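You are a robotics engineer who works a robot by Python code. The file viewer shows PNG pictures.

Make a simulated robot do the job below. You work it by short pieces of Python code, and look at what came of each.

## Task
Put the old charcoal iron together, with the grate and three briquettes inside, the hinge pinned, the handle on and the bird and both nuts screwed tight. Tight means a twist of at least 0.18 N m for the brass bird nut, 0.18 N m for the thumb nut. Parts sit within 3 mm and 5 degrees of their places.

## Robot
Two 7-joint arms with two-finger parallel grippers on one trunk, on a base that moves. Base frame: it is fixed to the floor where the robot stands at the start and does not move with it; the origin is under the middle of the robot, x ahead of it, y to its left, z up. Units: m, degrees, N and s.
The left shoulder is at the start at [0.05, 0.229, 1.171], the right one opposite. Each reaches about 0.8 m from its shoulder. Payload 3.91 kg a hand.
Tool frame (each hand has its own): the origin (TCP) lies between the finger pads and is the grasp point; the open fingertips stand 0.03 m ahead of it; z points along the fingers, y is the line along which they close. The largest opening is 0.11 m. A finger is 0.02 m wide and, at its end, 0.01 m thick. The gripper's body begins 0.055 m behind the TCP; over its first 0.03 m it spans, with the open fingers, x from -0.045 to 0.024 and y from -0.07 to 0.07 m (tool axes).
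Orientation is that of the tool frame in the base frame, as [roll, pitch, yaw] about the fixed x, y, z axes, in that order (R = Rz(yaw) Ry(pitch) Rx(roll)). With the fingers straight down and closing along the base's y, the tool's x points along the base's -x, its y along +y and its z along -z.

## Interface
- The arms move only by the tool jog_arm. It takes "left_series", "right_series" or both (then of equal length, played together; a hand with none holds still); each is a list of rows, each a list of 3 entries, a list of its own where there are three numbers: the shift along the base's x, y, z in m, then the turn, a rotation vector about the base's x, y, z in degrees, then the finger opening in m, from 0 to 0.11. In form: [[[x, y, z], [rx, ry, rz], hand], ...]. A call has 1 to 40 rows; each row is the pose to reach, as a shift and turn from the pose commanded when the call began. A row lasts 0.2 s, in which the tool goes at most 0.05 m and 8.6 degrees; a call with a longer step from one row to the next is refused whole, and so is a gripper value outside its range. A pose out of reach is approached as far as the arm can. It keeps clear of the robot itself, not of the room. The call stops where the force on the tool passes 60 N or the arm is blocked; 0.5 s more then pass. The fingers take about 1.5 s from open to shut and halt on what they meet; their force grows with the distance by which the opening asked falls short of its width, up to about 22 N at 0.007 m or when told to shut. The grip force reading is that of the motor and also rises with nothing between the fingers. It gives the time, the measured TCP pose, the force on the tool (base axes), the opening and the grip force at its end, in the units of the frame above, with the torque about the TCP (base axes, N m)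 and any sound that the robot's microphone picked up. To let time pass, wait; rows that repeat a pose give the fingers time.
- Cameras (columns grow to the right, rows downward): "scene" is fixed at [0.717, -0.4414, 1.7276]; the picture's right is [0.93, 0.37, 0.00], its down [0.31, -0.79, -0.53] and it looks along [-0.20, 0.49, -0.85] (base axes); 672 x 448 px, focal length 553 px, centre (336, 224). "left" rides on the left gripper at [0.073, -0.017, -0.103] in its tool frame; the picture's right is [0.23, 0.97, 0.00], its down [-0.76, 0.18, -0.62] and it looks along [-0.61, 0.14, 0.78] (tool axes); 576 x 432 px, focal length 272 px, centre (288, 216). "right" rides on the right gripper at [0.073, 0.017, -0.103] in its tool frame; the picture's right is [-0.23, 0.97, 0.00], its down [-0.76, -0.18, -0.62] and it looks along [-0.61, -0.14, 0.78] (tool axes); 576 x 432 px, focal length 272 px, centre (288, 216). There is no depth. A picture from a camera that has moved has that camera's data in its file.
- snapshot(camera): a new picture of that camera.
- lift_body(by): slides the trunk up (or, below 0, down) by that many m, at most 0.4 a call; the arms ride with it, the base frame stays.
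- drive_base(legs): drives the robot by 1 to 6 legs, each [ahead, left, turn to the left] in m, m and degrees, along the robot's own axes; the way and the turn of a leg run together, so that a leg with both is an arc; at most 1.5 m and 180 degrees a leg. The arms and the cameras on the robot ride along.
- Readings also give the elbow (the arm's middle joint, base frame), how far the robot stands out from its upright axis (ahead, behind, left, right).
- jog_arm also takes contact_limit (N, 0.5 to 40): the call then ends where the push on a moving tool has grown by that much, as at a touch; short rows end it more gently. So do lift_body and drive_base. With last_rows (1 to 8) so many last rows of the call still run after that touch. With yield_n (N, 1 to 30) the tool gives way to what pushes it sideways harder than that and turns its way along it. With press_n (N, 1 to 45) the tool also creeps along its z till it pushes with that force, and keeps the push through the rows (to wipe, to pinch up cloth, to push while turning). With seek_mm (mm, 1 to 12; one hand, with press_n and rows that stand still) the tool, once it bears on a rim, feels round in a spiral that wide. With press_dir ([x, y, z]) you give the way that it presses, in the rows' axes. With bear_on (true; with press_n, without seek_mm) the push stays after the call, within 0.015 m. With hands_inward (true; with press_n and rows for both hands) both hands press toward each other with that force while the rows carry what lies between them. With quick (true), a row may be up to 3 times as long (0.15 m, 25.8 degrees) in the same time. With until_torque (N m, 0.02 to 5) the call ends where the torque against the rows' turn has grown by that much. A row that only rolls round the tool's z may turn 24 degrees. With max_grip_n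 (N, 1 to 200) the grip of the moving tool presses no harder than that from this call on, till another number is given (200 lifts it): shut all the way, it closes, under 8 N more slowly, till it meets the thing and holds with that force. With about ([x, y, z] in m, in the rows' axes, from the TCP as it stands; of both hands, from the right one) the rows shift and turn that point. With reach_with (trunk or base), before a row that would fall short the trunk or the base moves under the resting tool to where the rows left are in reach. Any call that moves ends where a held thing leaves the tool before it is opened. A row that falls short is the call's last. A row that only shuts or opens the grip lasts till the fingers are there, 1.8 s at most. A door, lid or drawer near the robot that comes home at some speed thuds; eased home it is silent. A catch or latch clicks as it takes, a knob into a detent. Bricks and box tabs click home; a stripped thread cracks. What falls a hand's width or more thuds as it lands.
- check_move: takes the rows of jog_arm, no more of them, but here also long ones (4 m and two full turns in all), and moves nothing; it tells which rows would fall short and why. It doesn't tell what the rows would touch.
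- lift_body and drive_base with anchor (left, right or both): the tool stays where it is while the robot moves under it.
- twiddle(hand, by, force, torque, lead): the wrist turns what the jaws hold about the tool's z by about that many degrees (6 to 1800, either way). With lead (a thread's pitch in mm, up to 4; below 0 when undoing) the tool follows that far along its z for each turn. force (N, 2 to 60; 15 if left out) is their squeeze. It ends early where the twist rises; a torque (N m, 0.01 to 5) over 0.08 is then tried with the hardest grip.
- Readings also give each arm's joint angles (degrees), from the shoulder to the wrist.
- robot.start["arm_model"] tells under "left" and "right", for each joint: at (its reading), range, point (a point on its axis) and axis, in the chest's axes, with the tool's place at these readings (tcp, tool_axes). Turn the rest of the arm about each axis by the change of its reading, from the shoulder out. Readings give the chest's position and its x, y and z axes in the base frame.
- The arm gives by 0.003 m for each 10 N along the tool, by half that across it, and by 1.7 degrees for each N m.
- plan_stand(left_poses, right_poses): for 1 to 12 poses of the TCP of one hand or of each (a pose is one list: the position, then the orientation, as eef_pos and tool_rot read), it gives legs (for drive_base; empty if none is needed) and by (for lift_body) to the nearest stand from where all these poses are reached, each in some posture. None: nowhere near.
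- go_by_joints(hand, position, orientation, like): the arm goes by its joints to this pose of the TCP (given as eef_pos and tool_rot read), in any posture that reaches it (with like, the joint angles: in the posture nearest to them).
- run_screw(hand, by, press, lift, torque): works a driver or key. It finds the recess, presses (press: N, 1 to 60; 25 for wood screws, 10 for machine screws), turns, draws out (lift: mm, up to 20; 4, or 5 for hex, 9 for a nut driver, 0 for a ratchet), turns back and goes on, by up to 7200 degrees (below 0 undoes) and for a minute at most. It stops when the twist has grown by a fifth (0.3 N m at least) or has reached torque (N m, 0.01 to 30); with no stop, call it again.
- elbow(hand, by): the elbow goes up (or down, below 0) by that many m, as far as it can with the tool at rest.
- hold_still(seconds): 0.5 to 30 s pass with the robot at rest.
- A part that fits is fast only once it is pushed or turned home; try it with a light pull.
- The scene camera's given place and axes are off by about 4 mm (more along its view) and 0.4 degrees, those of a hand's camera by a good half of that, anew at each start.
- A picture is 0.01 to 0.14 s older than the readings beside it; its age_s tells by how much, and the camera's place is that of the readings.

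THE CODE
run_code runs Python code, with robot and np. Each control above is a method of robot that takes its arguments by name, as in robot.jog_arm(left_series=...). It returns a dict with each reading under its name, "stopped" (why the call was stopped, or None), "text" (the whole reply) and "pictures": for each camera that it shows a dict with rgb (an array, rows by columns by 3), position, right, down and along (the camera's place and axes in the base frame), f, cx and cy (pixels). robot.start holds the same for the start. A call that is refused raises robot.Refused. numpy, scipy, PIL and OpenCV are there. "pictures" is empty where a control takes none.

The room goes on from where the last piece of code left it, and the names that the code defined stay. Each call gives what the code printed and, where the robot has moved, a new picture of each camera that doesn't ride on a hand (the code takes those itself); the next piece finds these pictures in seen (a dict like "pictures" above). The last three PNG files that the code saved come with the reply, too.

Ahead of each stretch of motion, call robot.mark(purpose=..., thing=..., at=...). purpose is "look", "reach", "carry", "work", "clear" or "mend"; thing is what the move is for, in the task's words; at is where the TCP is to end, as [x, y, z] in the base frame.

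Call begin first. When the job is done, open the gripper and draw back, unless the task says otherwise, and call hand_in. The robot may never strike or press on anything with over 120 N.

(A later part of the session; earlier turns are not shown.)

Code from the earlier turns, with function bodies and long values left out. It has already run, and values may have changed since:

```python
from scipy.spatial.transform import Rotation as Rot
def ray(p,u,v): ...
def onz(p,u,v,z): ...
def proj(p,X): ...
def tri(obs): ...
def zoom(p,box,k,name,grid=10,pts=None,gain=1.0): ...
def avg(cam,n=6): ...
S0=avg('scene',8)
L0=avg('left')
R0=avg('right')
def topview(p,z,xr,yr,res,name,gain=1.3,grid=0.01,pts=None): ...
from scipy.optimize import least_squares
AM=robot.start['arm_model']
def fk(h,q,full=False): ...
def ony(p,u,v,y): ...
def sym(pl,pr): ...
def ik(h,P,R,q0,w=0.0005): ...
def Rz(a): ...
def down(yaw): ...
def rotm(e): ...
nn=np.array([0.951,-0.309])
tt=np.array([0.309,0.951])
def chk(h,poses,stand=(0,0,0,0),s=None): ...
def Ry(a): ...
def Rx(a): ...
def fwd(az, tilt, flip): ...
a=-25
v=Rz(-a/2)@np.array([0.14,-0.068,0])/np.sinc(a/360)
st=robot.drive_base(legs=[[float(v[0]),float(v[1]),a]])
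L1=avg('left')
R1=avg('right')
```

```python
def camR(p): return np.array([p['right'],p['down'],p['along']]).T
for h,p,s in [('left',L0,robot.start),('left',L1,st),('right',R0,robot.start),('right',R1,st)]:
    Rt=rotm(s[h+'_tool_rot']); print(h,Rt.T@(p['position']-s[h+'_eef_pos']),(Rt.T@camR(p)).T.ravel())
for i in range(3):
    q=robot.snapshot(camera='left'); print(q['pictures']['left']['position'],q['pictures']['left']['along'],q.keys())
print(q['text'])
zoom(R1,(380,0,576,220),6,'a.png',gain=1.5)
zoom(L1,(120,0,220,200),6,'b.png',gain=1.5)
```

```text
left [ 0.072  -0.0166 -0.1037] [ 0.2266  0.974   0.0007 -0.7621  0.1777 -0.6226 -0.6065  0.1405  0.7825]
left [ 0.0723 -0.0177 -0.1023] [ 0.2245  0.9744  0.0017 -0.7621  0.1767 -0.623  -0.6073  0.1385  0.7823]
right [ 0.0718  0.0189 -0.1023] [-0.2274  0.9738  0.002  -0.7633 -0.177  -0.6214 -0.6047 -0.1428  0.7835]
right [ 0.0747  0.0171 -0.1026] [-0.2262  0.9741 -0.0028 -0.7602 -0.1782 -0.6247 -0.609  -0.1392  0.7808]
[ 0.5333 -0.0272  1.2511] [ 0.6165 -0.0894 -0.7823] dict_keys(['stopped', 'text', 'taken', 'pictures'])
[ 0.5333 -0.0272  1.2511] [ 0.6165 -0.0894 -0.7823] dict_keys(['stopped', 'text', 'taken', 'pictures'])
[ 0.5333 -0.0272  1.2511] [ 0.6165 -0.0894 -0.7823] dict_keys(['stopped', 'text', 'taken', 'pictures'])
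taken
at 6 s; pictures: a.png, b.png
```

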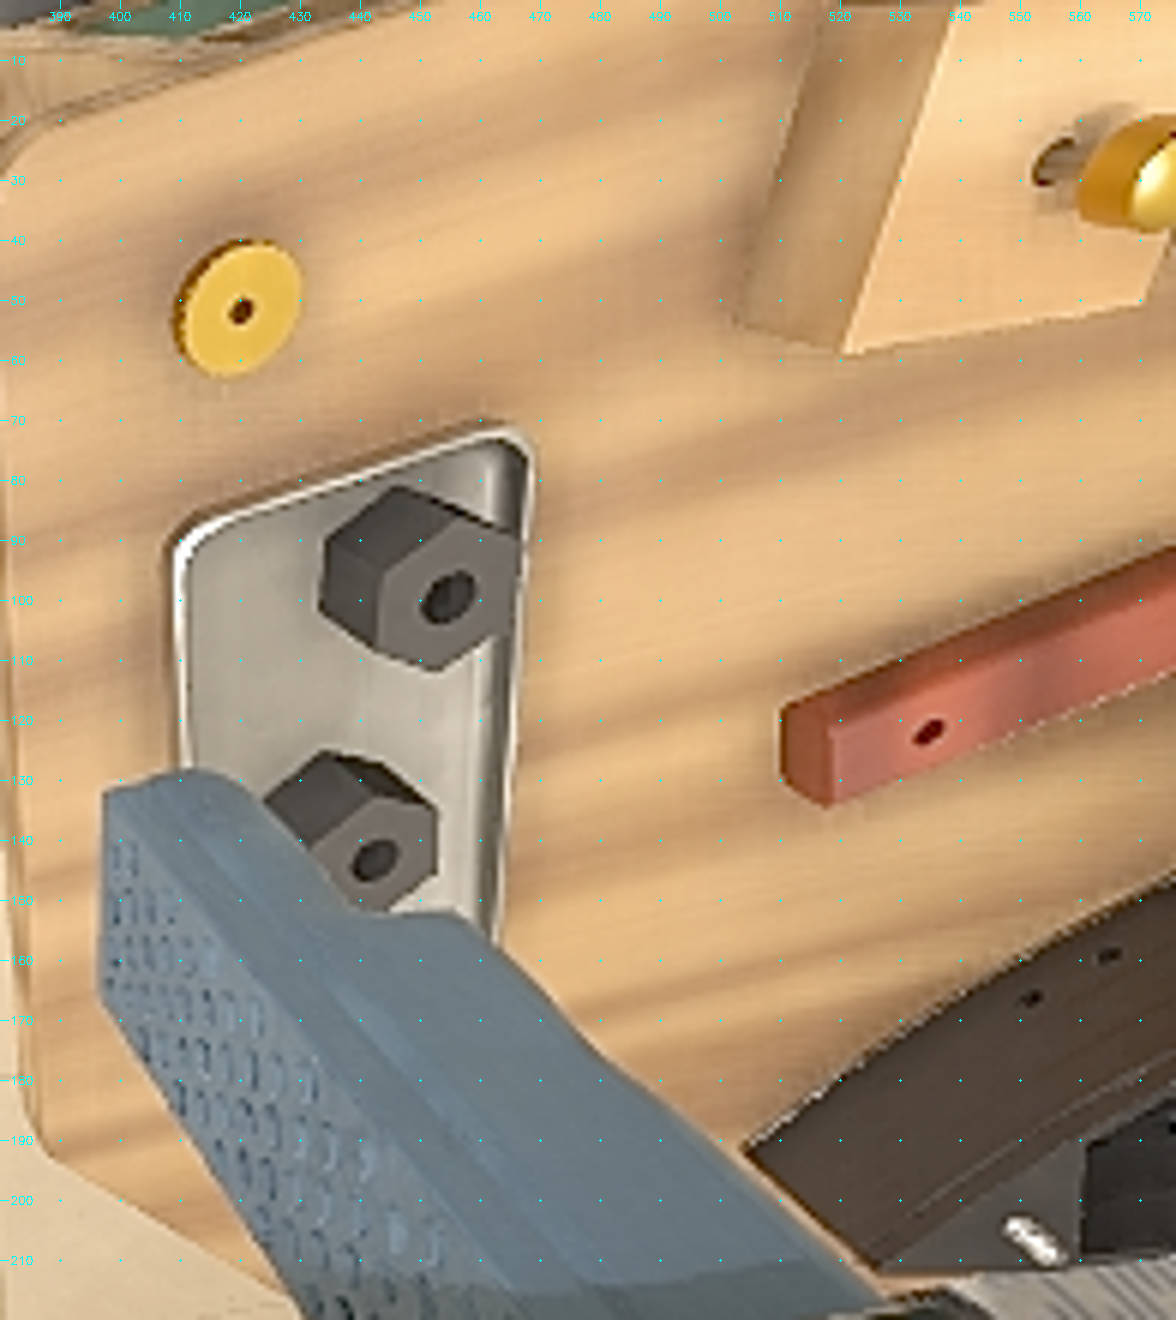

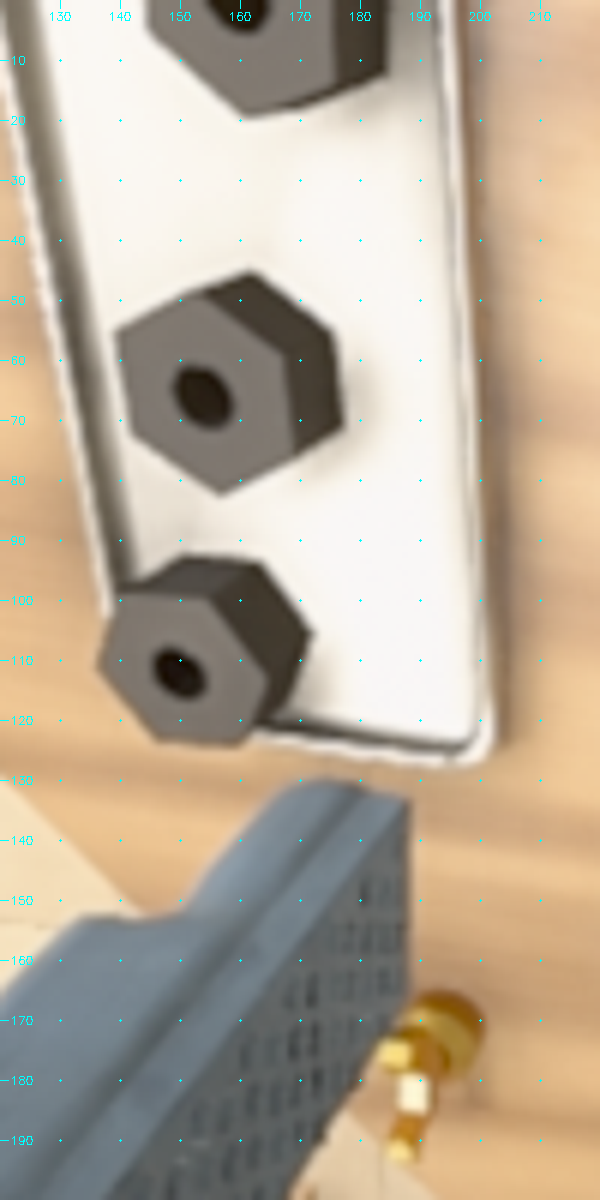

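```python
def orth(M):
    u,_,vt=np.linalg.svd(M);return u@vt
CT={}
for h,p in [('left',L0),('right',R0)]:
    T=orth(np.array(AM[h]['tool_axes']).T); tcp=np.array(AM[h]['tcp'])+[0,0,1.171]
    CT[h]=(T.T@(p['position']-tcp),T.T@orth(camR(p))); print(CT[h])
def tcp_of(p,h='left'):
    R=orth(camR(p))@CT[h][1].T; return np.array(p['position'])-R@CT[h][0],R
V={'S0':('scene',S0),'L0':('left',L0),'L1':('left',L1),'R0':('right',R0),'R1':('right',R1)}
O={
'nutR':dict(S0=(235.8,321.2),R0=(308.6,149.3),R1=(420.2,51.8)),
'nutL':dict(S0=(422.9,142.1),L0=(331.8,200.5)),
'b1':dict(S0=(281.5,323.9),R0=(325.6,192.9),R1=(454.5,99.4)),
'b2':dict(S0=(306.5,355),R0=(313.1,220),R1=(442.5,143.3),L1=(153.8,66.3)),
'b3':dict(S0=(329.2,383.8),R0=(303.8,240.2),L1=(149.9,112.1)),
'h1':dict(S0=(369.5,298.6),R0=(381.3,224.7),L0=(101.5,166.7),L1=(274.6,96.7),R1=(534.9,121.9)),
'h2':dict(S0=(389,263.5),R0=(418.8,221.8),L1=(332.9,95.6)),
'lidtip':dict(S0=(451.2,147.6),L0=(328.3,222.3),R0=(574.5,200.3),L1=(566.5,82)),
'lidhole':dict(S0=(461.7,159.5),L0=(313.3,231.8),R0=(558,213.3),L1=(540,106.6)),
'lid_c1':dict(S0=(499.3,230.7),L1=(424.7,182.7)),
'lid_c2':dict(S0=(535,210.3),L1=(459.5,203.4)),
'g_rl':dict(S0=(363.7,185.3),L0=(257.5,140.5),R0=(509,159.3)),
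'g_rr':dict(S0=(398,202.3),L0=(242.5,179.5),L1=(443.8,53)),
'g_fl':dict(S0=(330.2,243.8),L0=(156.5,109.5)),
'g_fr':dict(S0=(350.5,254.5),L1=(328.5,30.7)),
'peg_mid':dict(S0=(365,205.5),L0=(204.7,157),L1=(414.7,13)),
'peg_rear':dict(S0=(376.3,193),L0=(234.3,163.8),L1=(448.8,15)),
'peg_front':dict(S0=(353,224.6),L1=(372.3,10)),
'blk1':dict(S0=(276,256.5),L0=(73.7,39),R0=(387.3,151)),
'blk2':dict(S0=(302.5,235.5),L0=(126.5,75.7)),
'blk3':dict(S0=(325.2,257.7),L0=(111.3,115.5),R0=(404.7,187.8),R1=(570.5,50.5)),
'blk4':dict(S0=(298.7,278.7),L0=(60,84.3),R0=(372.8,181.7),R1=(520.5,59)),
'blk4b':dict(S0=(300.3,288.5),R1=(502.8,54)),
'nose':dict(S0=(445.3,349.7),L1=(254.7,205.7),R1=(525.5,211.8)),
'noseb':dict(S0=(439.2,361.2),L1=(258.8,183.3),R1=(504,191.3)),
'ifl':dict(S0=(443.3,312.3),L1=(288.5,192.5),R1=(561,191.5)),
'ifr':dict(S0=(470.5,324.3),L1=(289.7,216)),
'studtop':dict(S0=(455.2,323.4),L1=(276.9,212),R1=(554.7,208.5)),
'post1':dict(S0=(488.5,169.2),L1=(514.8,159.8)),
'post2':dict(S0=(515,197.7),L1=(467.8,198.3)),
'pst1':dict(S0=(492.8,157),L1=(532.3,172.3)),
'pst2':dict(S0=(520.5,186.3),L1=(481.2,212.3)),
}
def corr(p,e):
    R=orth(camR(p)); q=dict(p); q['position']=np.array(p['position'])+R@e[:3]
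    R2=R@Rot.from_rotvec(e[3:6]).as_matrix(); q['right'],q['down'],q['along']=R2.T; return q
E={c:np.zeros(6) for c in ('scene','left','right')}
SIG={'scene':np.r_[.004,.004,.008,[.007]*3],'left':np.r_[.002,.002,.003,[.004]*3],'right':np.r_[.002,.002,.003,[.004]*3]}
extra=[]
def ba(show=True):
    global PT
    names=[k for k in O if len(O[k])>1]
    X0=[tri([(corr(V[v][1],E[V[v][0]]),*uv) for v,uv in O[k].items()])[0] for k in names]
    cs=list(E)
    def f(x):
        e={c:x[6*i:6*i+6] for i,c in enumerate(cs)}
        C={v:corr(p,e[c]) for v,(c,p) in V.items()}
        r=[e[c]/SIG[c] for c in cs]
        P={k:x[18+3*i:21+3*i] for i,k in enumerate(names)}
        for k in names:
            for v,uv in O[k].items(): r.append((proj(C[v],P[k])-uv)/0.3)
        for g in extra: r.append(np.atleast_1d(g(e,P)))
        return np.concatenate(r)
    s=least_squares(f,np.r_[np.concatenate([E[c] for c in cs]),np.concatenate(X0)],loss='soft_l1',f_scale=1.5,x_scale=0.001)
    cov=np.sqrt(np.diag(np.linalg.inv(s.jac.T@s.jac)))
    for i,c in enumerate(cs):
        E[c]=s.x[6*i:6*i+6]; print(c,E[c],'+-',cov[6*i:6*i+6])
    PT={k:s.x[18+3*i:21+3*i] for i,k in enumerate(names)}
    for i,k in enumerate(names):
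        res={v:(proj(C(v),PT[k])-uv).round(1).tolist() for v,uv in O[k].items()}
        if show is True or (show and any(k.startswith(z) for z in show)): print(k,PT[k],res)
def C(v): return corr(V[v][1],E[V[v][0]])
ba()
```

```text
(array([ 0.0727, -0.0173, -0.1032]), array([[ 0.2283, -0.762 , -0.606 ],
       [ 0.9736,  0.179 ,  0.1418],
       [ 0.0004, -0.6223,  0.7828]]))
(array([ 0.0727,  0.0177, -0.1016]), array([[-0.2274, -0.7622, -0.606 ],
       [ 0.9738, -0.1781, -0.1414],
       [-0.0001, -0.6223,  0.7828]]))
scene [-0.0006 -0.0075  0.0025 -0.0063  0.0054  0.0058] +- [0.0027 0.003  0.0029 0.0026 0.0032 0.0028]
left [ 0.0011  0.001  -0.0009  0.0005 -0.0038 -0.0023] +- [0.0016 0.0017 0.0023 0.0026 0.0024 0.0019]
right [-0.0016 -0.001   0.0025 -0.0061 -0.003  -0.0015] +- [0.0013 0.0016 0.002  0.0026 0.0027 0.0021]
nutR [ 0.4361 -0.1738  0.8719] {'S0': [-0.2, 0.2], 'R0': [0.0, -0.2], 'R1': [0.3, 0.1]}
nutL [0.6133 0.3086 0.8697] {'S0': [0.2, -0.2], 'L0': [-0.1, -0.2]}
b1 [ 0.5139 -0.1586  0.8964] {'S0': [-0.1, 0.1], 'R0': [0.0, -0.2], 'R1': [0.2, 0.1]}
b2 [ 0.5711 -0.1912  0.8976] {'S0': [-0.0, 0.1], 'R0': [0.1, 0.2], 'R1': [-0.0, 0.0], 'L1': [0.1, -0.1]}
b3 [ 0.62   -0.2195  0.8975] {'S0': [-0.1, -0.0], 'R0': [-0.1, 0.1], 'L1': [0.1, -0.0]}
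h1 [ 0.6282 -0.0591  0.8812] {'S0': [-0.1, -0.1], 'R0': [0.0, 0.1], 'L0': [-0.1, -0.1], 'L1': [0.3, -0.0], 'R1': [-0.2, 0.2]}
h2 [0.6376 0.0152 0.8807] {'S0': [-0.1, 0.1], 'R0': [0.1, -0.0], 'L1': [0.0, 0.1]}
lidtip [0.6694 0.3226 0.8598] {'S0': [-0.1, 0.4], 'L0': [0.1, 0.2], 'R0': [0.6, -0.0], 'L1': [-0.2, -0.0]}
lidhole [0.6976 0.3009 0.8608] {'S0': [0.3, 0.0], 'L0': [-0.2, -0.1], 'R0': [-0.0, 0.0], 'L1': [0.1, -0.1]}
lid_c1 [0.803  0.164  0.8606] {'S0': [-0.1, 0.1], 'L1': [0.1, 0.1]}
lid_c2 [0.8557 0.2321 0.8606] {'S0': [-0.1, 0.4], 'L1': [0.3, 0.1]}
g_rl [0.5379 0.1666 0.8657] {'S0': [0.2, 0.0], 'L0': [-0.1, -0.1], 'R0': [0.1, -0.0]}
g_rr [0.6111 0.1537 0.8649] {'S0': [0.1, -0.0], 'L0': [0.1, 0.2], 'L1': [-0.1, -0.2]}
g_fl [0.5256 0.0228 0.8661] {'S0': [0.2, -0.0], 'L0': [-0.0, -0.1]}
g_fr [0.568  0.0142 0.8689] {'S0': [0.3, -0.1], 'L1': [-0.1, -0.1]}
peg_mid [0.5625 0.0992 0.9032] {'S0': [0.0, 0.1], 'L0': [-0.1, -0.1], 'L1': [0.1, 0.1]}
peg_rear [0.5704 0.1397 0.8912] {'S0': [-0.2, 0.4], 'L0': [-0.1, 0.0], 'L1': [0.2, 0.0]}
peg_front [0.5544 0.0579 0.8952] {'S0': [-0.4, 0.1], 'L1': [0.1, 0.1]}
blk1 [ 0.4554 -0.0503  0.8962] {'S0': [0.3, 0.0], 'L0': [-0.2, 0.1], 'R0': [0.1, -0.6]}
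blk2 [0.4804 0.0032 0.898 ] {'S0': [-0.5, 0.1], 'L0': [0.1, 0.2]}
blk3 [ 0.534  -0.0219  0.8984] {'S0': [-0.1, -0.6], 'L0': [0.1, 0.1], 'R0': [-0.2, 0.2], 'R1': [-0.2, -0.1]}
blk4 [ 0.5084 -0.076   0.8988] {'S0': [0.0, -0.0], 'L0': [0.0, -0.0], 'R0': [-0.1, 0.2], 'R1': [-0.0, -0.1]}
blk4b [ 0.5088 -0.0754  0.86  ] {'S0': [0.0, -0.1], 'R1': [-0.0, 0.0]}
nose [ 0.766  -0.1122  0.924 ] {'S0': [0.2, -2.0], 'L1': [-0.2, 0.2], 'R1': [-0.6, -0.3]}
noseb [ 0.7665 -0.1114  0.86  ] {'S0': [-0.1, -0.4], 'L1': [0.1, 0.2], 'R1': [-0.8, 0.0]}
ifl [ 0.7479 -0.0588  0.9262] {'S0': [0.3, -0.1], 'L1': [-0.5, 0.1], 'R1': [0.0, -0.6]}
ifr [ 0.7919 -0.0625  0.9247] {'S0': [-0.0, 0.0], 'L1': [0.0, 0.0]}
studtop [ 0.7686 -0.0776  0.9404] {'S0': [-0.1, 0.6], 'L1': [0.2, -0.6], 'R1': [0.3, 0.9]}
post1 [0.7502 0.2587 0.9064] {'S0': [0.1, -0.3], 'L1': [-0.1, -0.1]}
post2 [0.8095 0.2119 0.9063] {'S0': [-0.0, 0.1], 'L1': [0.0, 0.0]}
pst1 [0.7496 0.2578 0.9424] {'S0': [0.0, -0.0], 'L1': [-0.0, -0.0]}
pst2 [0.8095 0.2127 0.9414] {'S0': [0.1, -0.3], 'L1': [-0.2, -0.1]}
at 6 s; pictures: none, as the robot has not moved
```

```python
from scipy.spatial.transform import Slerp
def now(h='left'):
    return tcp_of(robot.snapshot(camera=h)['pictures'][h],h)
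GR={'left':0.11,'right':0.11}
def yaw_of(R): return np.degrees(np.arctan2(-R[0,1],R[1,1]))
def mkrows(wps,h='left',v=0.044,w=8.0,blend=0.5,start=None,ease=True):
    P0,R0_=start if start is not None else now(h)
    pts=[(np.array(P0),R0_,GR[h])]
    for wp in wps:
        P,R,g=(list(wp)+[None,None])[:3]
        pts.append((np.array(P,float),pts[-1][1] if R is None else R,pts[-1][2] if g is None else g))
    def ang(A,B): return np.degrees(Rot.from_matrix(A@B.T).magnitude())
    T=[max(np.linalg.norm(b[0]-a[0])/v,ang(a[1],b[1])/w,abs(a[2]-b[2])/0.014,1e-3) for a,b in zip(pts,pts[1:])]
    ts=np.r_[0,np.cumsum(T)]
    Q=[Rot.from_matrix(p[1]).as_quat() for p in pts]
    sl=Slerp(ts,Rot.from_quat(Q)); X=np.array([np.r_[p[0],p[2]] for p in pts])
    def lin(t): return np.array([np.interp(t,ts,X[:,i]) for i in range(4)])
    def at(t):
        for i in range(1,len(ts)-1):
            b=min(blend*T[i-1],blend*T[i],1.0)
            if b>0 and abs(t-ts[i])<b:
                u=(t-ts[i]+b)/(2*b); return (1-u)**2*lin(ts[i]-b)+2*u*(1-u)*X[i]+u*u*lin(ts[i]+b)
        return lin(t)
    if ease and ts[-1]>0.5:
        n=int(np.ceil(ts[-1]+1.0)); sp=np.ones(n); sp[0]=sp[-1]=0.5
    else:
        n=int(np.ceil(ts[-1])); sp=np.ones(n)
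    tt_=np.minimum(np.cumsum(sp)/sp.sum()*ts[-1],ts[-1]); rows=[];prev=np.zeros(3)
    for t in tt_:
        x=at(t); rv=(sl(t)*Rot.from_matrix(R0_).inv()).as_rotvec(degrees=True)
        nr=np.linalg.norm(rv)
        if nr>1:
            alt=rv*(1-360/nr)
            if np.linalg.norm(alt-prev)<np.linalg.norm(rv-prev): rv=alt
        prev=rv; rows.append([(x[:3]-P0).round(5).tolist(),rv.round(3).tolist(),round(float(x[3]),4)])
    return rows
def brief(r,h='left'):
    P,R=now(h)
    print('t',r['t'],'tcp',P,'yaw %.1f'%yaw_of(R),'z',R[:,2],'| read',r[h+'_eef_pos'],'F',r[h+'_force'],'M',r[h+'_moment'],'gap',r[h+'_finger_gap'],'gf',r[h+'_gripper_force'],'q',r[h+'_joint angles'],'elb',r[h+'_elbow'])
    for l in r['text'].split('\n'):
        if not l.startswith(('t:','left_','right_','trunk','robot x','stands','chest')): print('   >',l)
def jog(rows,h='left',**kw):
    global st
    st=robot.jog_arm(**{h+'_series':rows},**kw); GR[h]=rows[-1][2]; brief(st,h); return st
def go(wps,h='left',v=0.044,w=8.0,blend=0.5,ease=True,**kw):
    rows=mkrows(wps,h,v,w,blend,ease=ease)
    c=robot.check_move(**{h+'_series':rows})['text']
    if 'every row' not in c: raise RuntimeError(c)
    return jog(rows,h,**kw)
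def grip(g,h='left',**kw): return jog([[[0,0,0],[0,0,0],g]],h,**kw)
def view(name,cam='left',n=5):
    V[name]=(cam,avg(cam,n)); return C(name)
robot.mark(purpose='reach',thing='grate',at=[0.5625,0.099,0.908])
go([([0.5625,0.099,1.01],down(79),0.05),([0.5625,0.099,0.975],None,0.05)])
p=view('L2'); zoom(p,(0,0,576,290),3,'a.png',grid=20,gain=1.2,pts=[proj(p,x) for x in PT.values()])
```

```text
t 9.3 tcp [0.5635 0.0991 0.9752] yaw 79.1 z [-0.0017  0.0031 -1.    ] | read [0.5636, 0.0997, 0.976] F [0.3, -0.3, -0.3] M [-0.03, -0.01, -0.01] gap 0.0499 gf 0.0 q [99.4, 75.2, -101.6, 126.8, -89.5, 86.6, -28.3] elb [0.4557, 0.3796, 1.1838]
   > left joints allow a turn about the tool's z of: [140.0, -200.0]
   > stops so far: 1
at 9 s; pictures: scene, a.png
```

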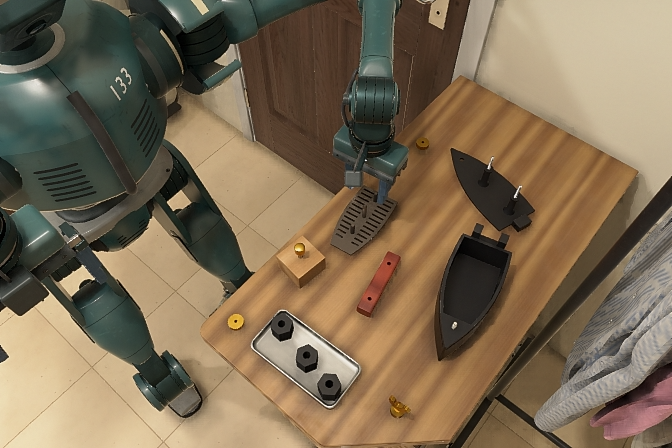

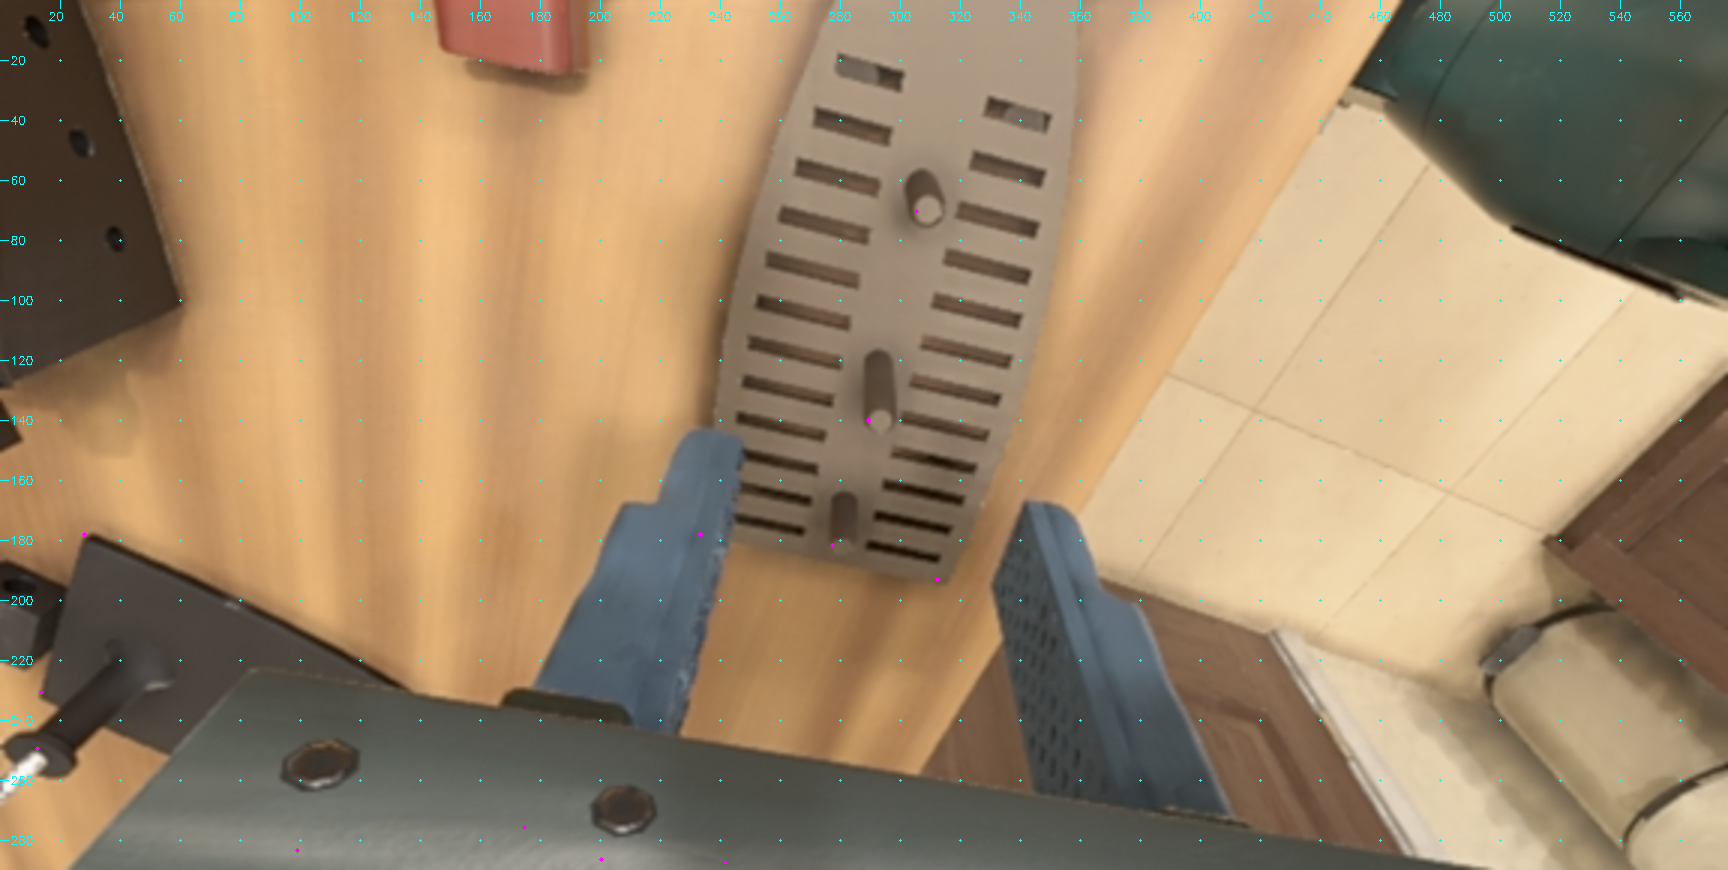

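```python
def tool2w(p,X,h='left'):
    P,R=tcp_of(p,h); return P+np.array(X)@R.T
fp=lambda v,g:[proj(C(v),tool2w(V[v][1],[sx*0.01,sy*g/2,0.03])) for sx in (-1,1) for sy in (-1,1)]
zoom(p,(200,50,380,215),8,'a.png',gain=1.2,pts=fp('L2',0.05))
zoom(p,(0,160,120,280),8,'b.png',gain=2)
zoom(L0,(150,110,430,230),6,'c.png',gain=1.2,pts=fp('L0',0.11))
```

```text
at 9 s; pictures: a.png, b.png, c.png
```

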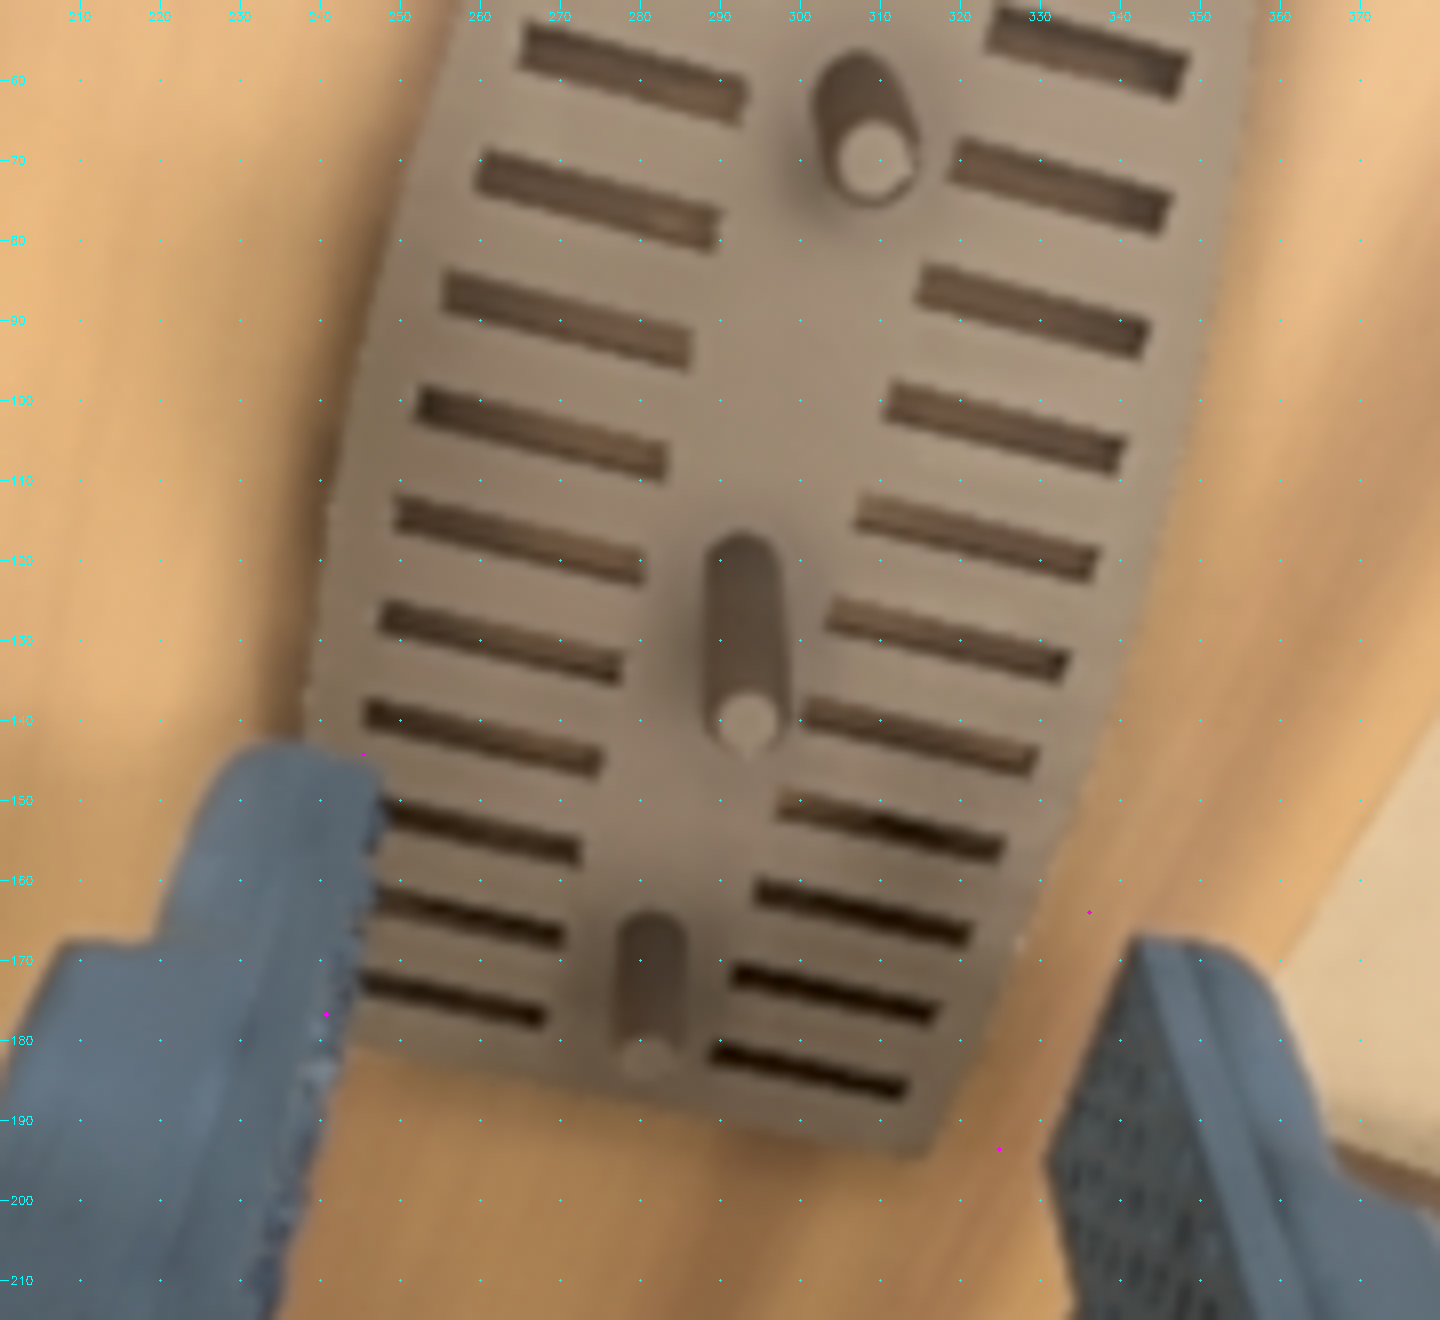

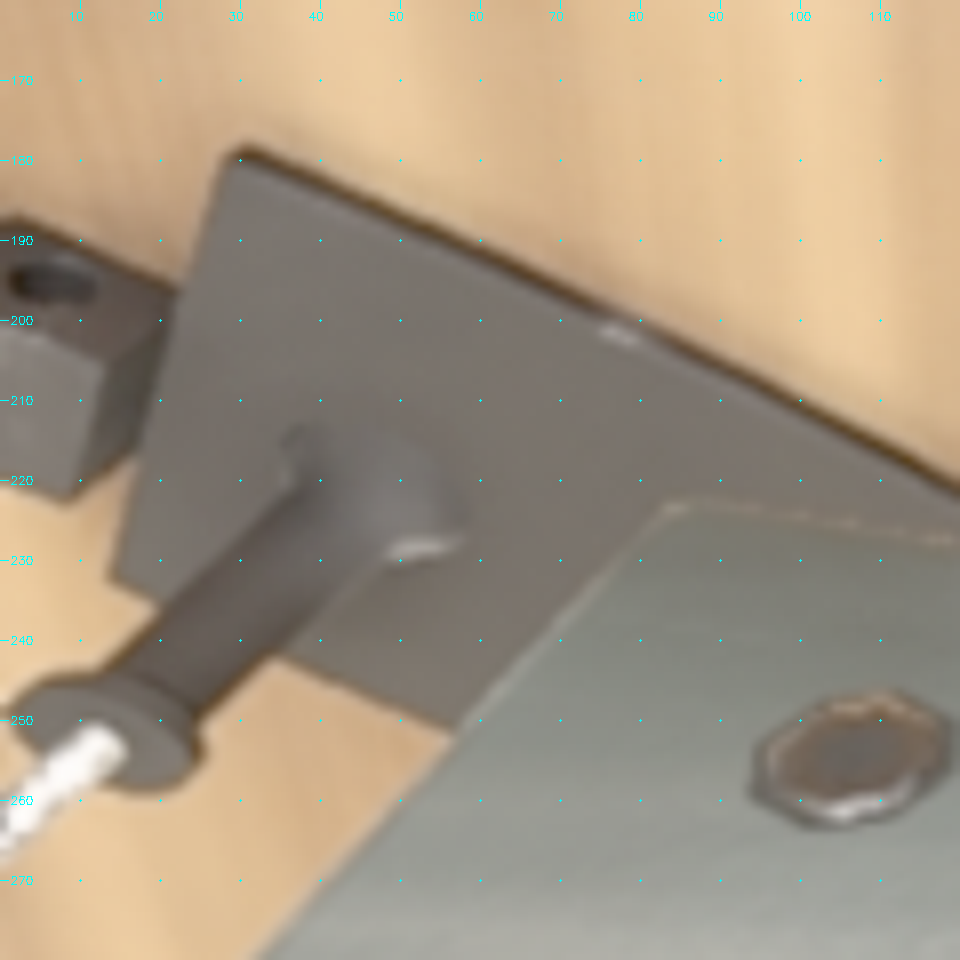

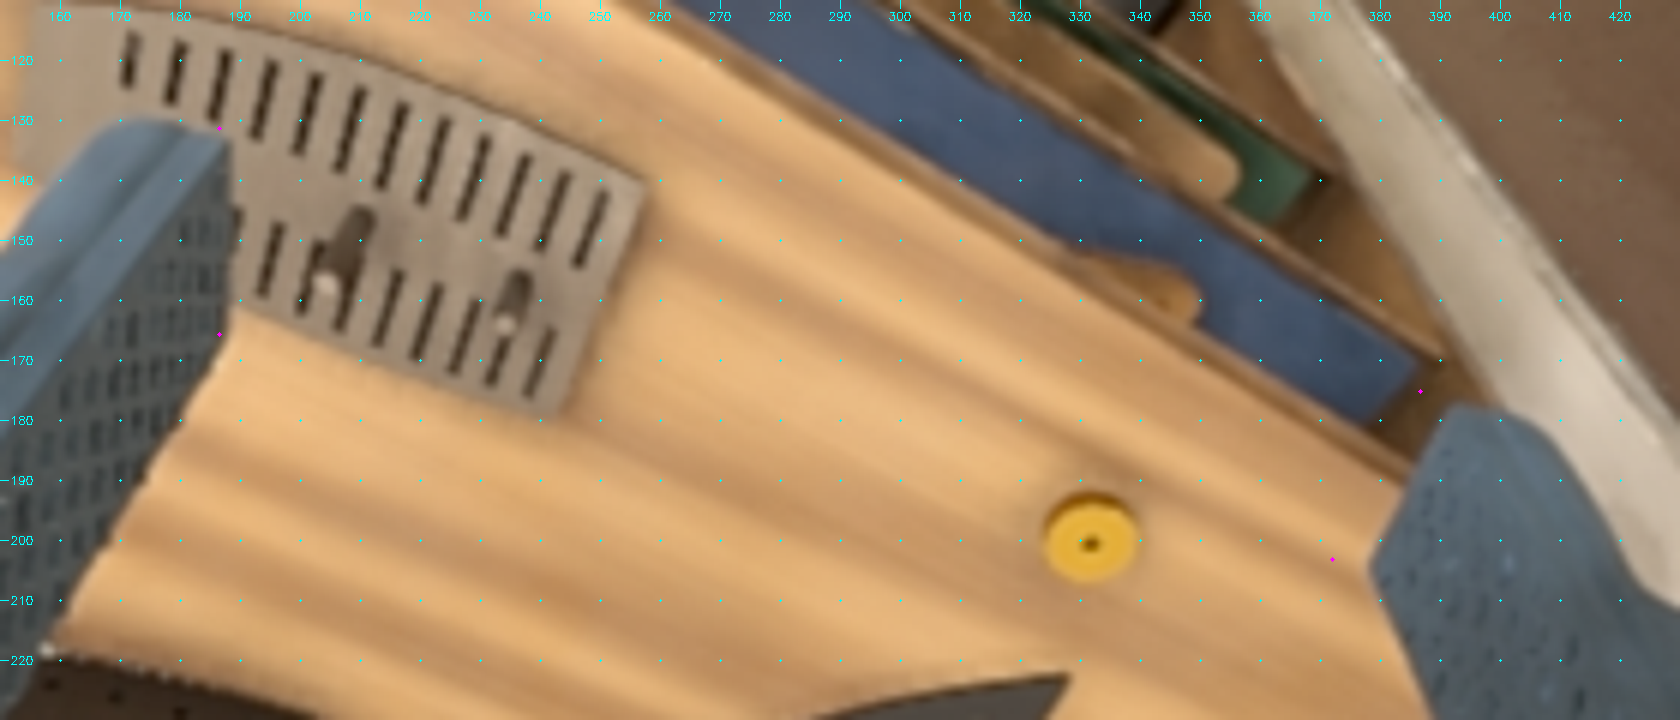

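```python
E['fing']=np.zeros(6);SIG['fing']=np.r_[.001,.002,.0007,1,1,1]
FO=[(.11,1,-1,188.3,133.2),(.11,-1,-1,188.3,166),(.11,1,1,392,177.2),(.11,-1,1,377.5,204.5),(.05,1,-1,248.3,146.8),(.05,1,1,341.7,166.5),(.05,-1,1,330.7,194.5)]
LT=dict(position=CT['left'][0],right=CT['left'][1][:,0],down=CT['left'][1][:,1],along=CT['left'][1][:,2],f=L0['f'],cx=288.,cy=216.)
def fing(e,P):
    c=corr(LT,e['left']);d=e['fing']
    return np.concatenate([(proj(c,[sx*(0.01+d[0]),sy*(g/2+d[1]),0.03+d[2]])-[u,v])/0.4 for g,sx,sy,u,v in FO])
def same(*ks,s=0.0004): return lambda e,P:[(P[k][2]-np.mean([P[j][2] for j in ks]))/s for k in ks]
extra=[fing,same('nutL','nutR'),same('b1','b2','b3'),same('blk1','blk2','blk3','blk4'),same('g_rl','g_rr','g_fl','g_fr'),same('peg_rear','peg_front'),same('post1','post2')]
def ba(show=True):
    global PT
    names=[k for k in O if len(O[k])>1]
    X0=[tri([(C(v),*uv) for v,uv in O[k].items()])[0] for k in names]
    cs=list(E);N=6*len(cs)
    def f(x):
        e={c:x[6*i:6*i+6] for i,c in enumerate(cs)}
        Cc={v:corr(p,e[c]) for v,(c,p) in V.items()}
        r=[e[c]/SIG[c] for c in cs]
        P={k:x[N+3*i:N+3+3*i] for i,k in enumerate(names)}
        for k in names:
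            for v,uv in O[k].items(): r.append((proj(Cc[v],P[k])-uv)/0.3)
        for g in extra: r.append(np.atleast_1d(g(e,P)))
        return np.concatenate(r)
    s=least_squares(f,np.r_[np.concatenate([E[c] for c in cs]),np.concatenate(X0)],loss='soft_l1',f_scale=1.5,x_scale=0.001)
    cov=np.sqrt(np.diag(np.linalg.inv(s.jac.T@s.jac)))
    for i,c in enumerate(cs):
        E[c]=s.x[6*i:6*i+6]; print(c,E[c],'+-',cov[6*i:6*i+6])
    PT={k:s.x[N+3*i:N+3+3*i] for i,k in enumerate(names)}
    for i,k in enumerate(names):
        res={v:(proj(C(v),PT[k])-uv).round(1).tolist() for v,uv in O[k].items()}
        if show is True or (show and any(k.startswith(z) for z in show)): print(k,PT[k],res)
def add(v,**kw):
    for k,uv in kw.items(): O.setdefault(k,{})[v]=uv
add('L2',peg_front=(309.2,69.7),peg_mid=(293.5,140.1),peg_rear=(281,182.3),g_rl=(315.8,195),lid_c1=(28.3,179.5),lid_c2=(13.3,232.3),post2=(13,252.8))
del O['nose']['S0']
ba()
```

```text
scene [-0.0031 -0.0034  0.0032 -0.0023  0.0069  0.0043] +- [0.0023 0.0022 0.0017 0.0022 0.0024 0.0014]
left [-0.0018  0.0002 -0.0013 -0.0005  0.0005  0.0003] +- [0.0002 0.0005 0.0008 0.0013 0.001  0.0006]
right [-0.0034 -0.0024  0.003  -0.0079 -0.0004 -0.0002] +- [0.001  0.0014 0.0011 0.0023 0.0019 0.0012]
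fing [-0.0004  0.0012 -0.0002 -0.      0.     -0.    ] +- [0.0001 0.0002 0.0007 1.     1.     1.    ]
nutR [ 0.4356 -0.1742  0.8716] {'S0': [-0.2, 0.2], 'R0': [0.0, -0.2], 'R1': [0.3, 0.1]}
nutL [0.6121 0.3073 0.8716] {'S0': [0.1, -0.1], 'L0': [-0.1, -0.1]}
b1 [ 0.5131 -0.1592  0.8971] {'S0': [-0.3, -0.1], 'R0': [-0.1, -0.1], 'R1': [0.2, 0.3]}
b2 [ 0.5704 -0.1917  0.8975] {'S0': [0.0, 0.1], 'R0': [-0.0, 0.1], 'R1': [-0.1, 0.0], 'L1': [0.2, -0.2]}
b3 [ 0.6192 -0.22    0.8974] {'S0': [-0.1, 0.0], 'R0': [-0.2, 0.0], 'L1': [0.2, -0.0]}
h1 [ 0.6274 -0.0595  0.8813] {'S0': [0.0, -0.1], 'R0': [-0.0, -0.1], 'L0': [-0.3, 0.1], 'L1': [0.6, -0.1], 'R1': [-0.3, 0.1]}
h2 [0.6367 0.0144 0.8816] {'S0': [-0.1, 0.1], 'R0': [0.0, 0.0], 'L1': [0.1, 0.1]}
lidtip [0.6684 0.3215 0.8617] {'S0': [-0.1, 0.5], 'L0': [0.1, 0.3], 'R0': [0.7, 0.1], 'L1': [-0.3, -0.1]}
lidhole [0.6964 0.2999 0.8626] {'S0': [0.3, 0.1], 'L0': [-0.1, 0.0], 'R0': [0.0, 0.1], 'L1': [0.0, -0.3]}
lid_c1 [0.8015 0.1627 0.8631] {'S0': [-0.1, 0.0], 'L1': [0.1, 0.2], 'L2': [0.0, -0.1]}
lid_c2 [0.8543 0.2306 0.8628] {'S0': [-0.1, 0.5], 'L1': [-0.0, 0.1], 'L2': [0.1, 0.2]}
g_rl [0.5367 0.1659 0.8673] {'S0': [0.1, -0.2], 'L0': [0.1, -0.1], 'R0': [0.6, -0.1], 'L2': [-0.1, -0.9]}
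g_rr [0.6101 0.1525 0.8668] {'S0': [0.0, -0.1], 'L0': [-0.2, 0.5], 'L1': [0.0, -0.2]}
g_fl [0.5248 0.0223 0.8669] {'S0': [0.2, -0.2], 'L0': [-0.2, -0.1]}
g_fr [0.5674 0.0138 0.8673] {'S0': [0.4, 0.5], 'L1': [0.1, -0.3]}
peg_mid [0.5617 0.0982 0.9037] {'S0': [0.0, 0.2], 'L0': [-0.1, -0.1], 'L1': [0.2, 0.1], 'L2': [0.0, 0.0]}
peg_rear [0.5695 0.1387 0.8925] {'S0': [-0.2, 0.4], 'L0': [-0.2, 0.2], 'L1': [0.4, -0.1], 'L2': [-0.0, -0.1]}
peg_front [0.5539 0.0574 0.8927] {'S0': [-0.2, 1.0], 'L1': [-0.1, 0.3], 'L2': [0.2, 0.2]}
blk1 [ 0.4549 -0.0509  0.8973] {'S0': [0.3, -0.3], 'L0': [-1.0, 0.1], 'R0': [0.3, -0.3]}
blk2 [0.4798 0.0026 0.8981] {'S0': [-0.4, 0.1], 'L0': [0.1, 0.2]}
blk3 [ 0.5334 -0.0224  0.8983] {'S0': [0.1, -0.6], 'L0': [0.1, 0.1], 'R0': [-0.2, 0.1], 'R1': [-0.3, -0.1]}
blk4 [ 0.5078 -0.0764  0.8984] {'S0': [0.2, 0.0], 'L0': [0.1, -0.1], 'R0': [-0.1, 0.1], 'R1': [-0.1, -0.1]}
blk4b [ 0.5081 -0.0759  0.8602] {'S0': [0.0, -0.0], 'R1': [-0.0, 0.0]}
nose [ 0.7636 -0.1125  0.9263] {'L1': [-0.1, 0.2], 'R1': [0.0, -0.3]}
noseb [ 0.7653 -0.1119  0.8609] {'S0': [-0.1, -0.4], 'L1': [0.1, 0.3], 'R1': [-0.9, -0.0]}
ifl [ 0.7466 -0.0596  0.9273] {'S0': [0.2, -0.3], 'L1': [-0.4, 0.2], 'R1': [-0.1, -0.5]}
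ifr [ 0.7907 -0.0634  0.9255] {'S0': [-0.0, 0.0], 'L1': [0.0, 0.0]}
studtop [ 0.7673 -0.0785  0.9416] {'S0': [-0.1, 0.4], 'L1': [0.3, -0.4], 'R1': [0.2, 1.0]}
post1 [0.7488 0.257  0.9089] {'S0': [0.0, -0.3], 'L1': [-0.1, -0.0]}
post2 [0.8078 0.2108 0.909 ] {'S0': [-0.0, -0.3], 'L1': [0.5, 0.1], 'L2': [-0.1, -0.6]}
pst1 [0.7483 0.2563 0.9445] {'S0': [0.0, -0.0], 'L1': [-0.0, -0.0]}
pst2 [0.8081 0.2112 0.9434] {'S0': [0.1, -0.4], 'L1': [-0.2, -0.1]}
at 9 s; pictures: none, as the robot has not moved
```

```python
def onplane(p,u,v,n,d0):
    o,d=ray(p,u,v);n=np.array(n,float); return o+d*(d0-o@n)/(d@n)
LC=lambda: corr(LT,E['left'])
for uv in [(229,145),(219.5,168),(207.5,167.5),(196,193),(178,229),(358,172),(367,195),(378,201),(392,235),(410,270)]:
    print(uv,onplane(LC(),*uv,[1,0,0],0.009))
topview(C('S0'),0.926,(0.71,0.85),(-0.13,0.14),0.0002,'a.png',gain=1.8)
topview(C('S0'),0.867,(0.5,0.63),(-0.0,0.18),0.0002,'b.png',gain=1.3)
topview(C('L1'),0.926,(0.71,0.85),(-0.13,0.14),0.0002,'c.png',gain=1.8)
```

```text
(229, 145) [ 0.009  -0.0353  0.0278]
(219.5, 168) [ 0.009  -0.0354  0.0034]
(207.5, 167.5) [ 0.009  -0.0403  0.0018]
(196, 193) [ 0.009  -0.04   -0.0182]
(178, 229) [ 0.009  -0.0403 -0.039 ]
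(358, 172) [0.009  0.0357 0.0287]
(367, 195) [0.009  0.0355 0.0059]
(378, 201) [0.009  0.0403 0.0024]
(392, 235) [ 0.009   0.0397 -0.0219]
(410, 270) [ 0.009   0.0408 -0.0401]
at 9 s; pictures: a.png, b.png, c.png
```

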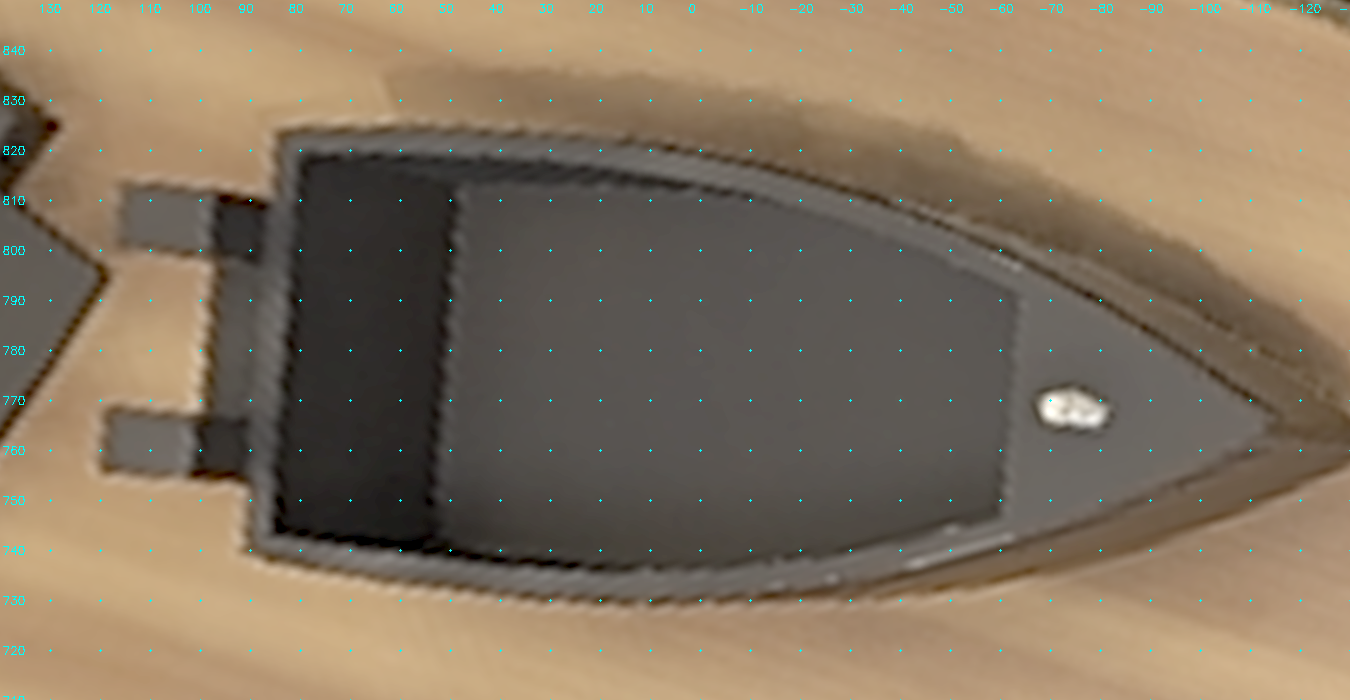

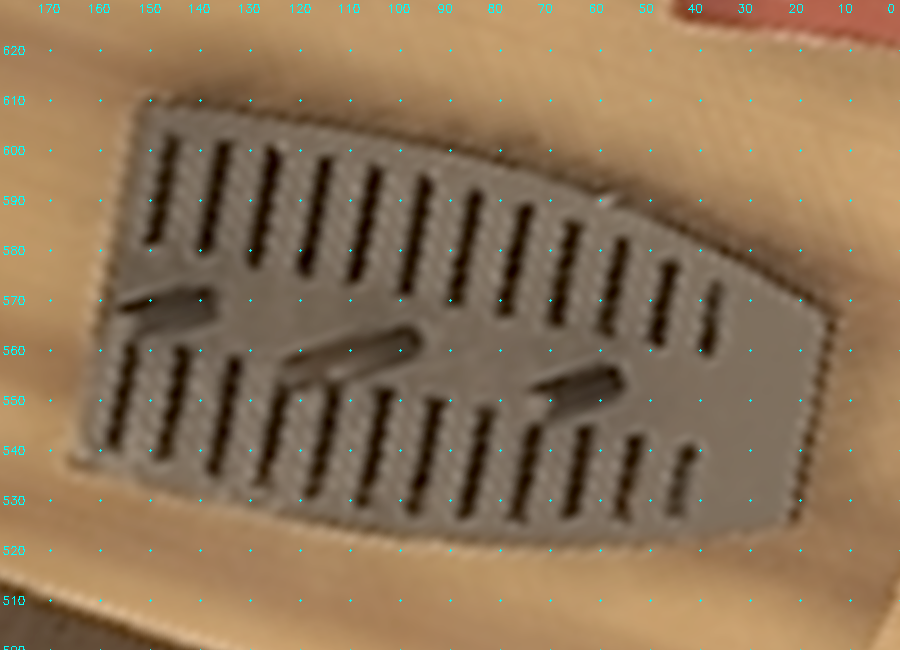

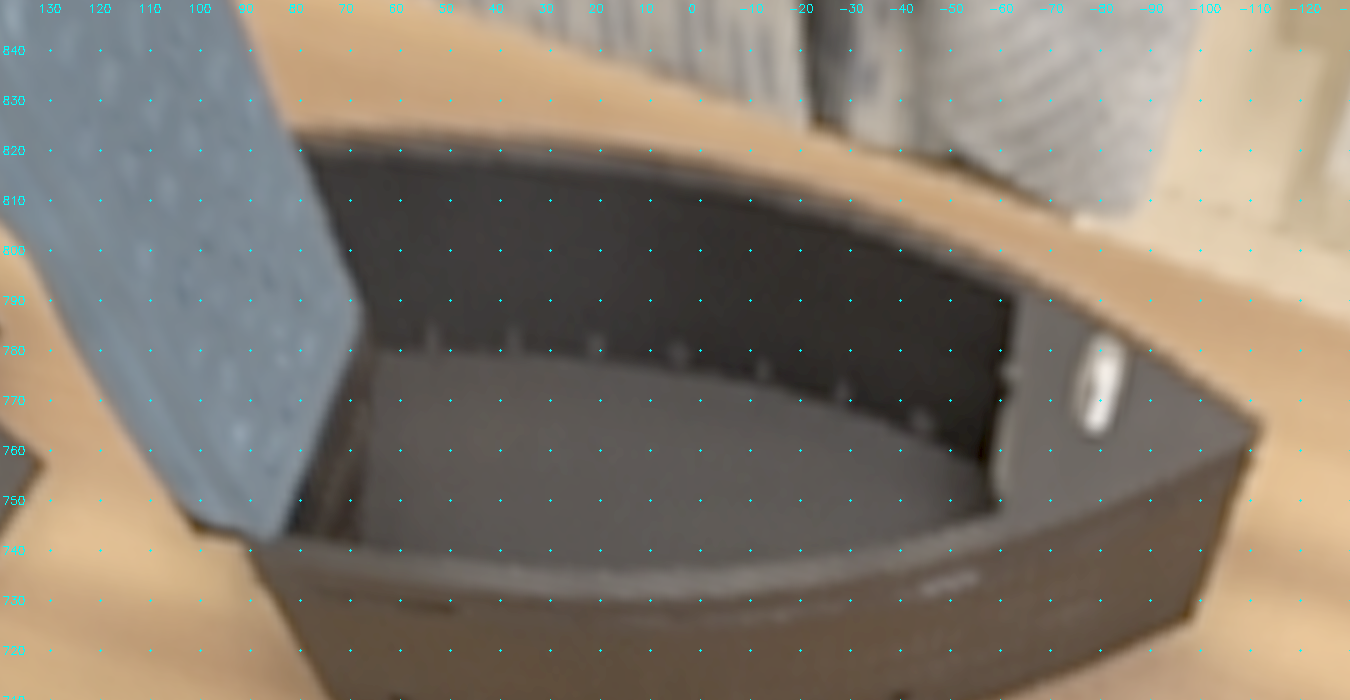

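```python
robot.mark(purpose='reach',thing='grate',at=[0.5617,0.0982,0.910])
go([([0.5617,0.0982,0.910],down(79.1),0.02)],v=0.025)
grip(0.0)
p=view('L3'); zoom(p,(0,0,576,290),3,'a.png',grid=20,gain=1.4,pts=[proj(p,x) for x in PT.values()])
```

```text
t 10.6 tcp [0.56   0.0995 0.9102] yaw 78.9 z [ 0.0013 -0.0047 -1.    ] | read [0.5586, 0.0997, 0.9109] F [0.5, -0.2, -0.3] M [-0.01, 0.0, 0.02] gap 0.0203 gf 0.1 q [93.8, 74.1, -109.1, 125.9, -98.3, 76.6, -27.1] elb [0.4623, 0.3744, 1.1709]
   > left joints allow a turn about the tool's z of: [140.0, -200.0]
   > stops so far: 1
t 11.3 tcp [0.5602 0.0995 0.9102] yaw 78.9 z [ 0.0015 -0.0047 -1.    ] | read [0.5588, 0.0997, 0.9109] F [-0.1, 0.2, -0.2] M [0.0, -0.02, 0.0] gap 0.0072 gf 22.6 q [93.8, 74.1, -109.1, 125.9, -98.3, 76.6, -27.1] elb [0.4623, 0.3744, 1.1709]
   > left joints allow a turn about the tool's z of: [140.0, -200.0]
   > stops so far: 1
at 11 s; pictures: scene, a.png
```

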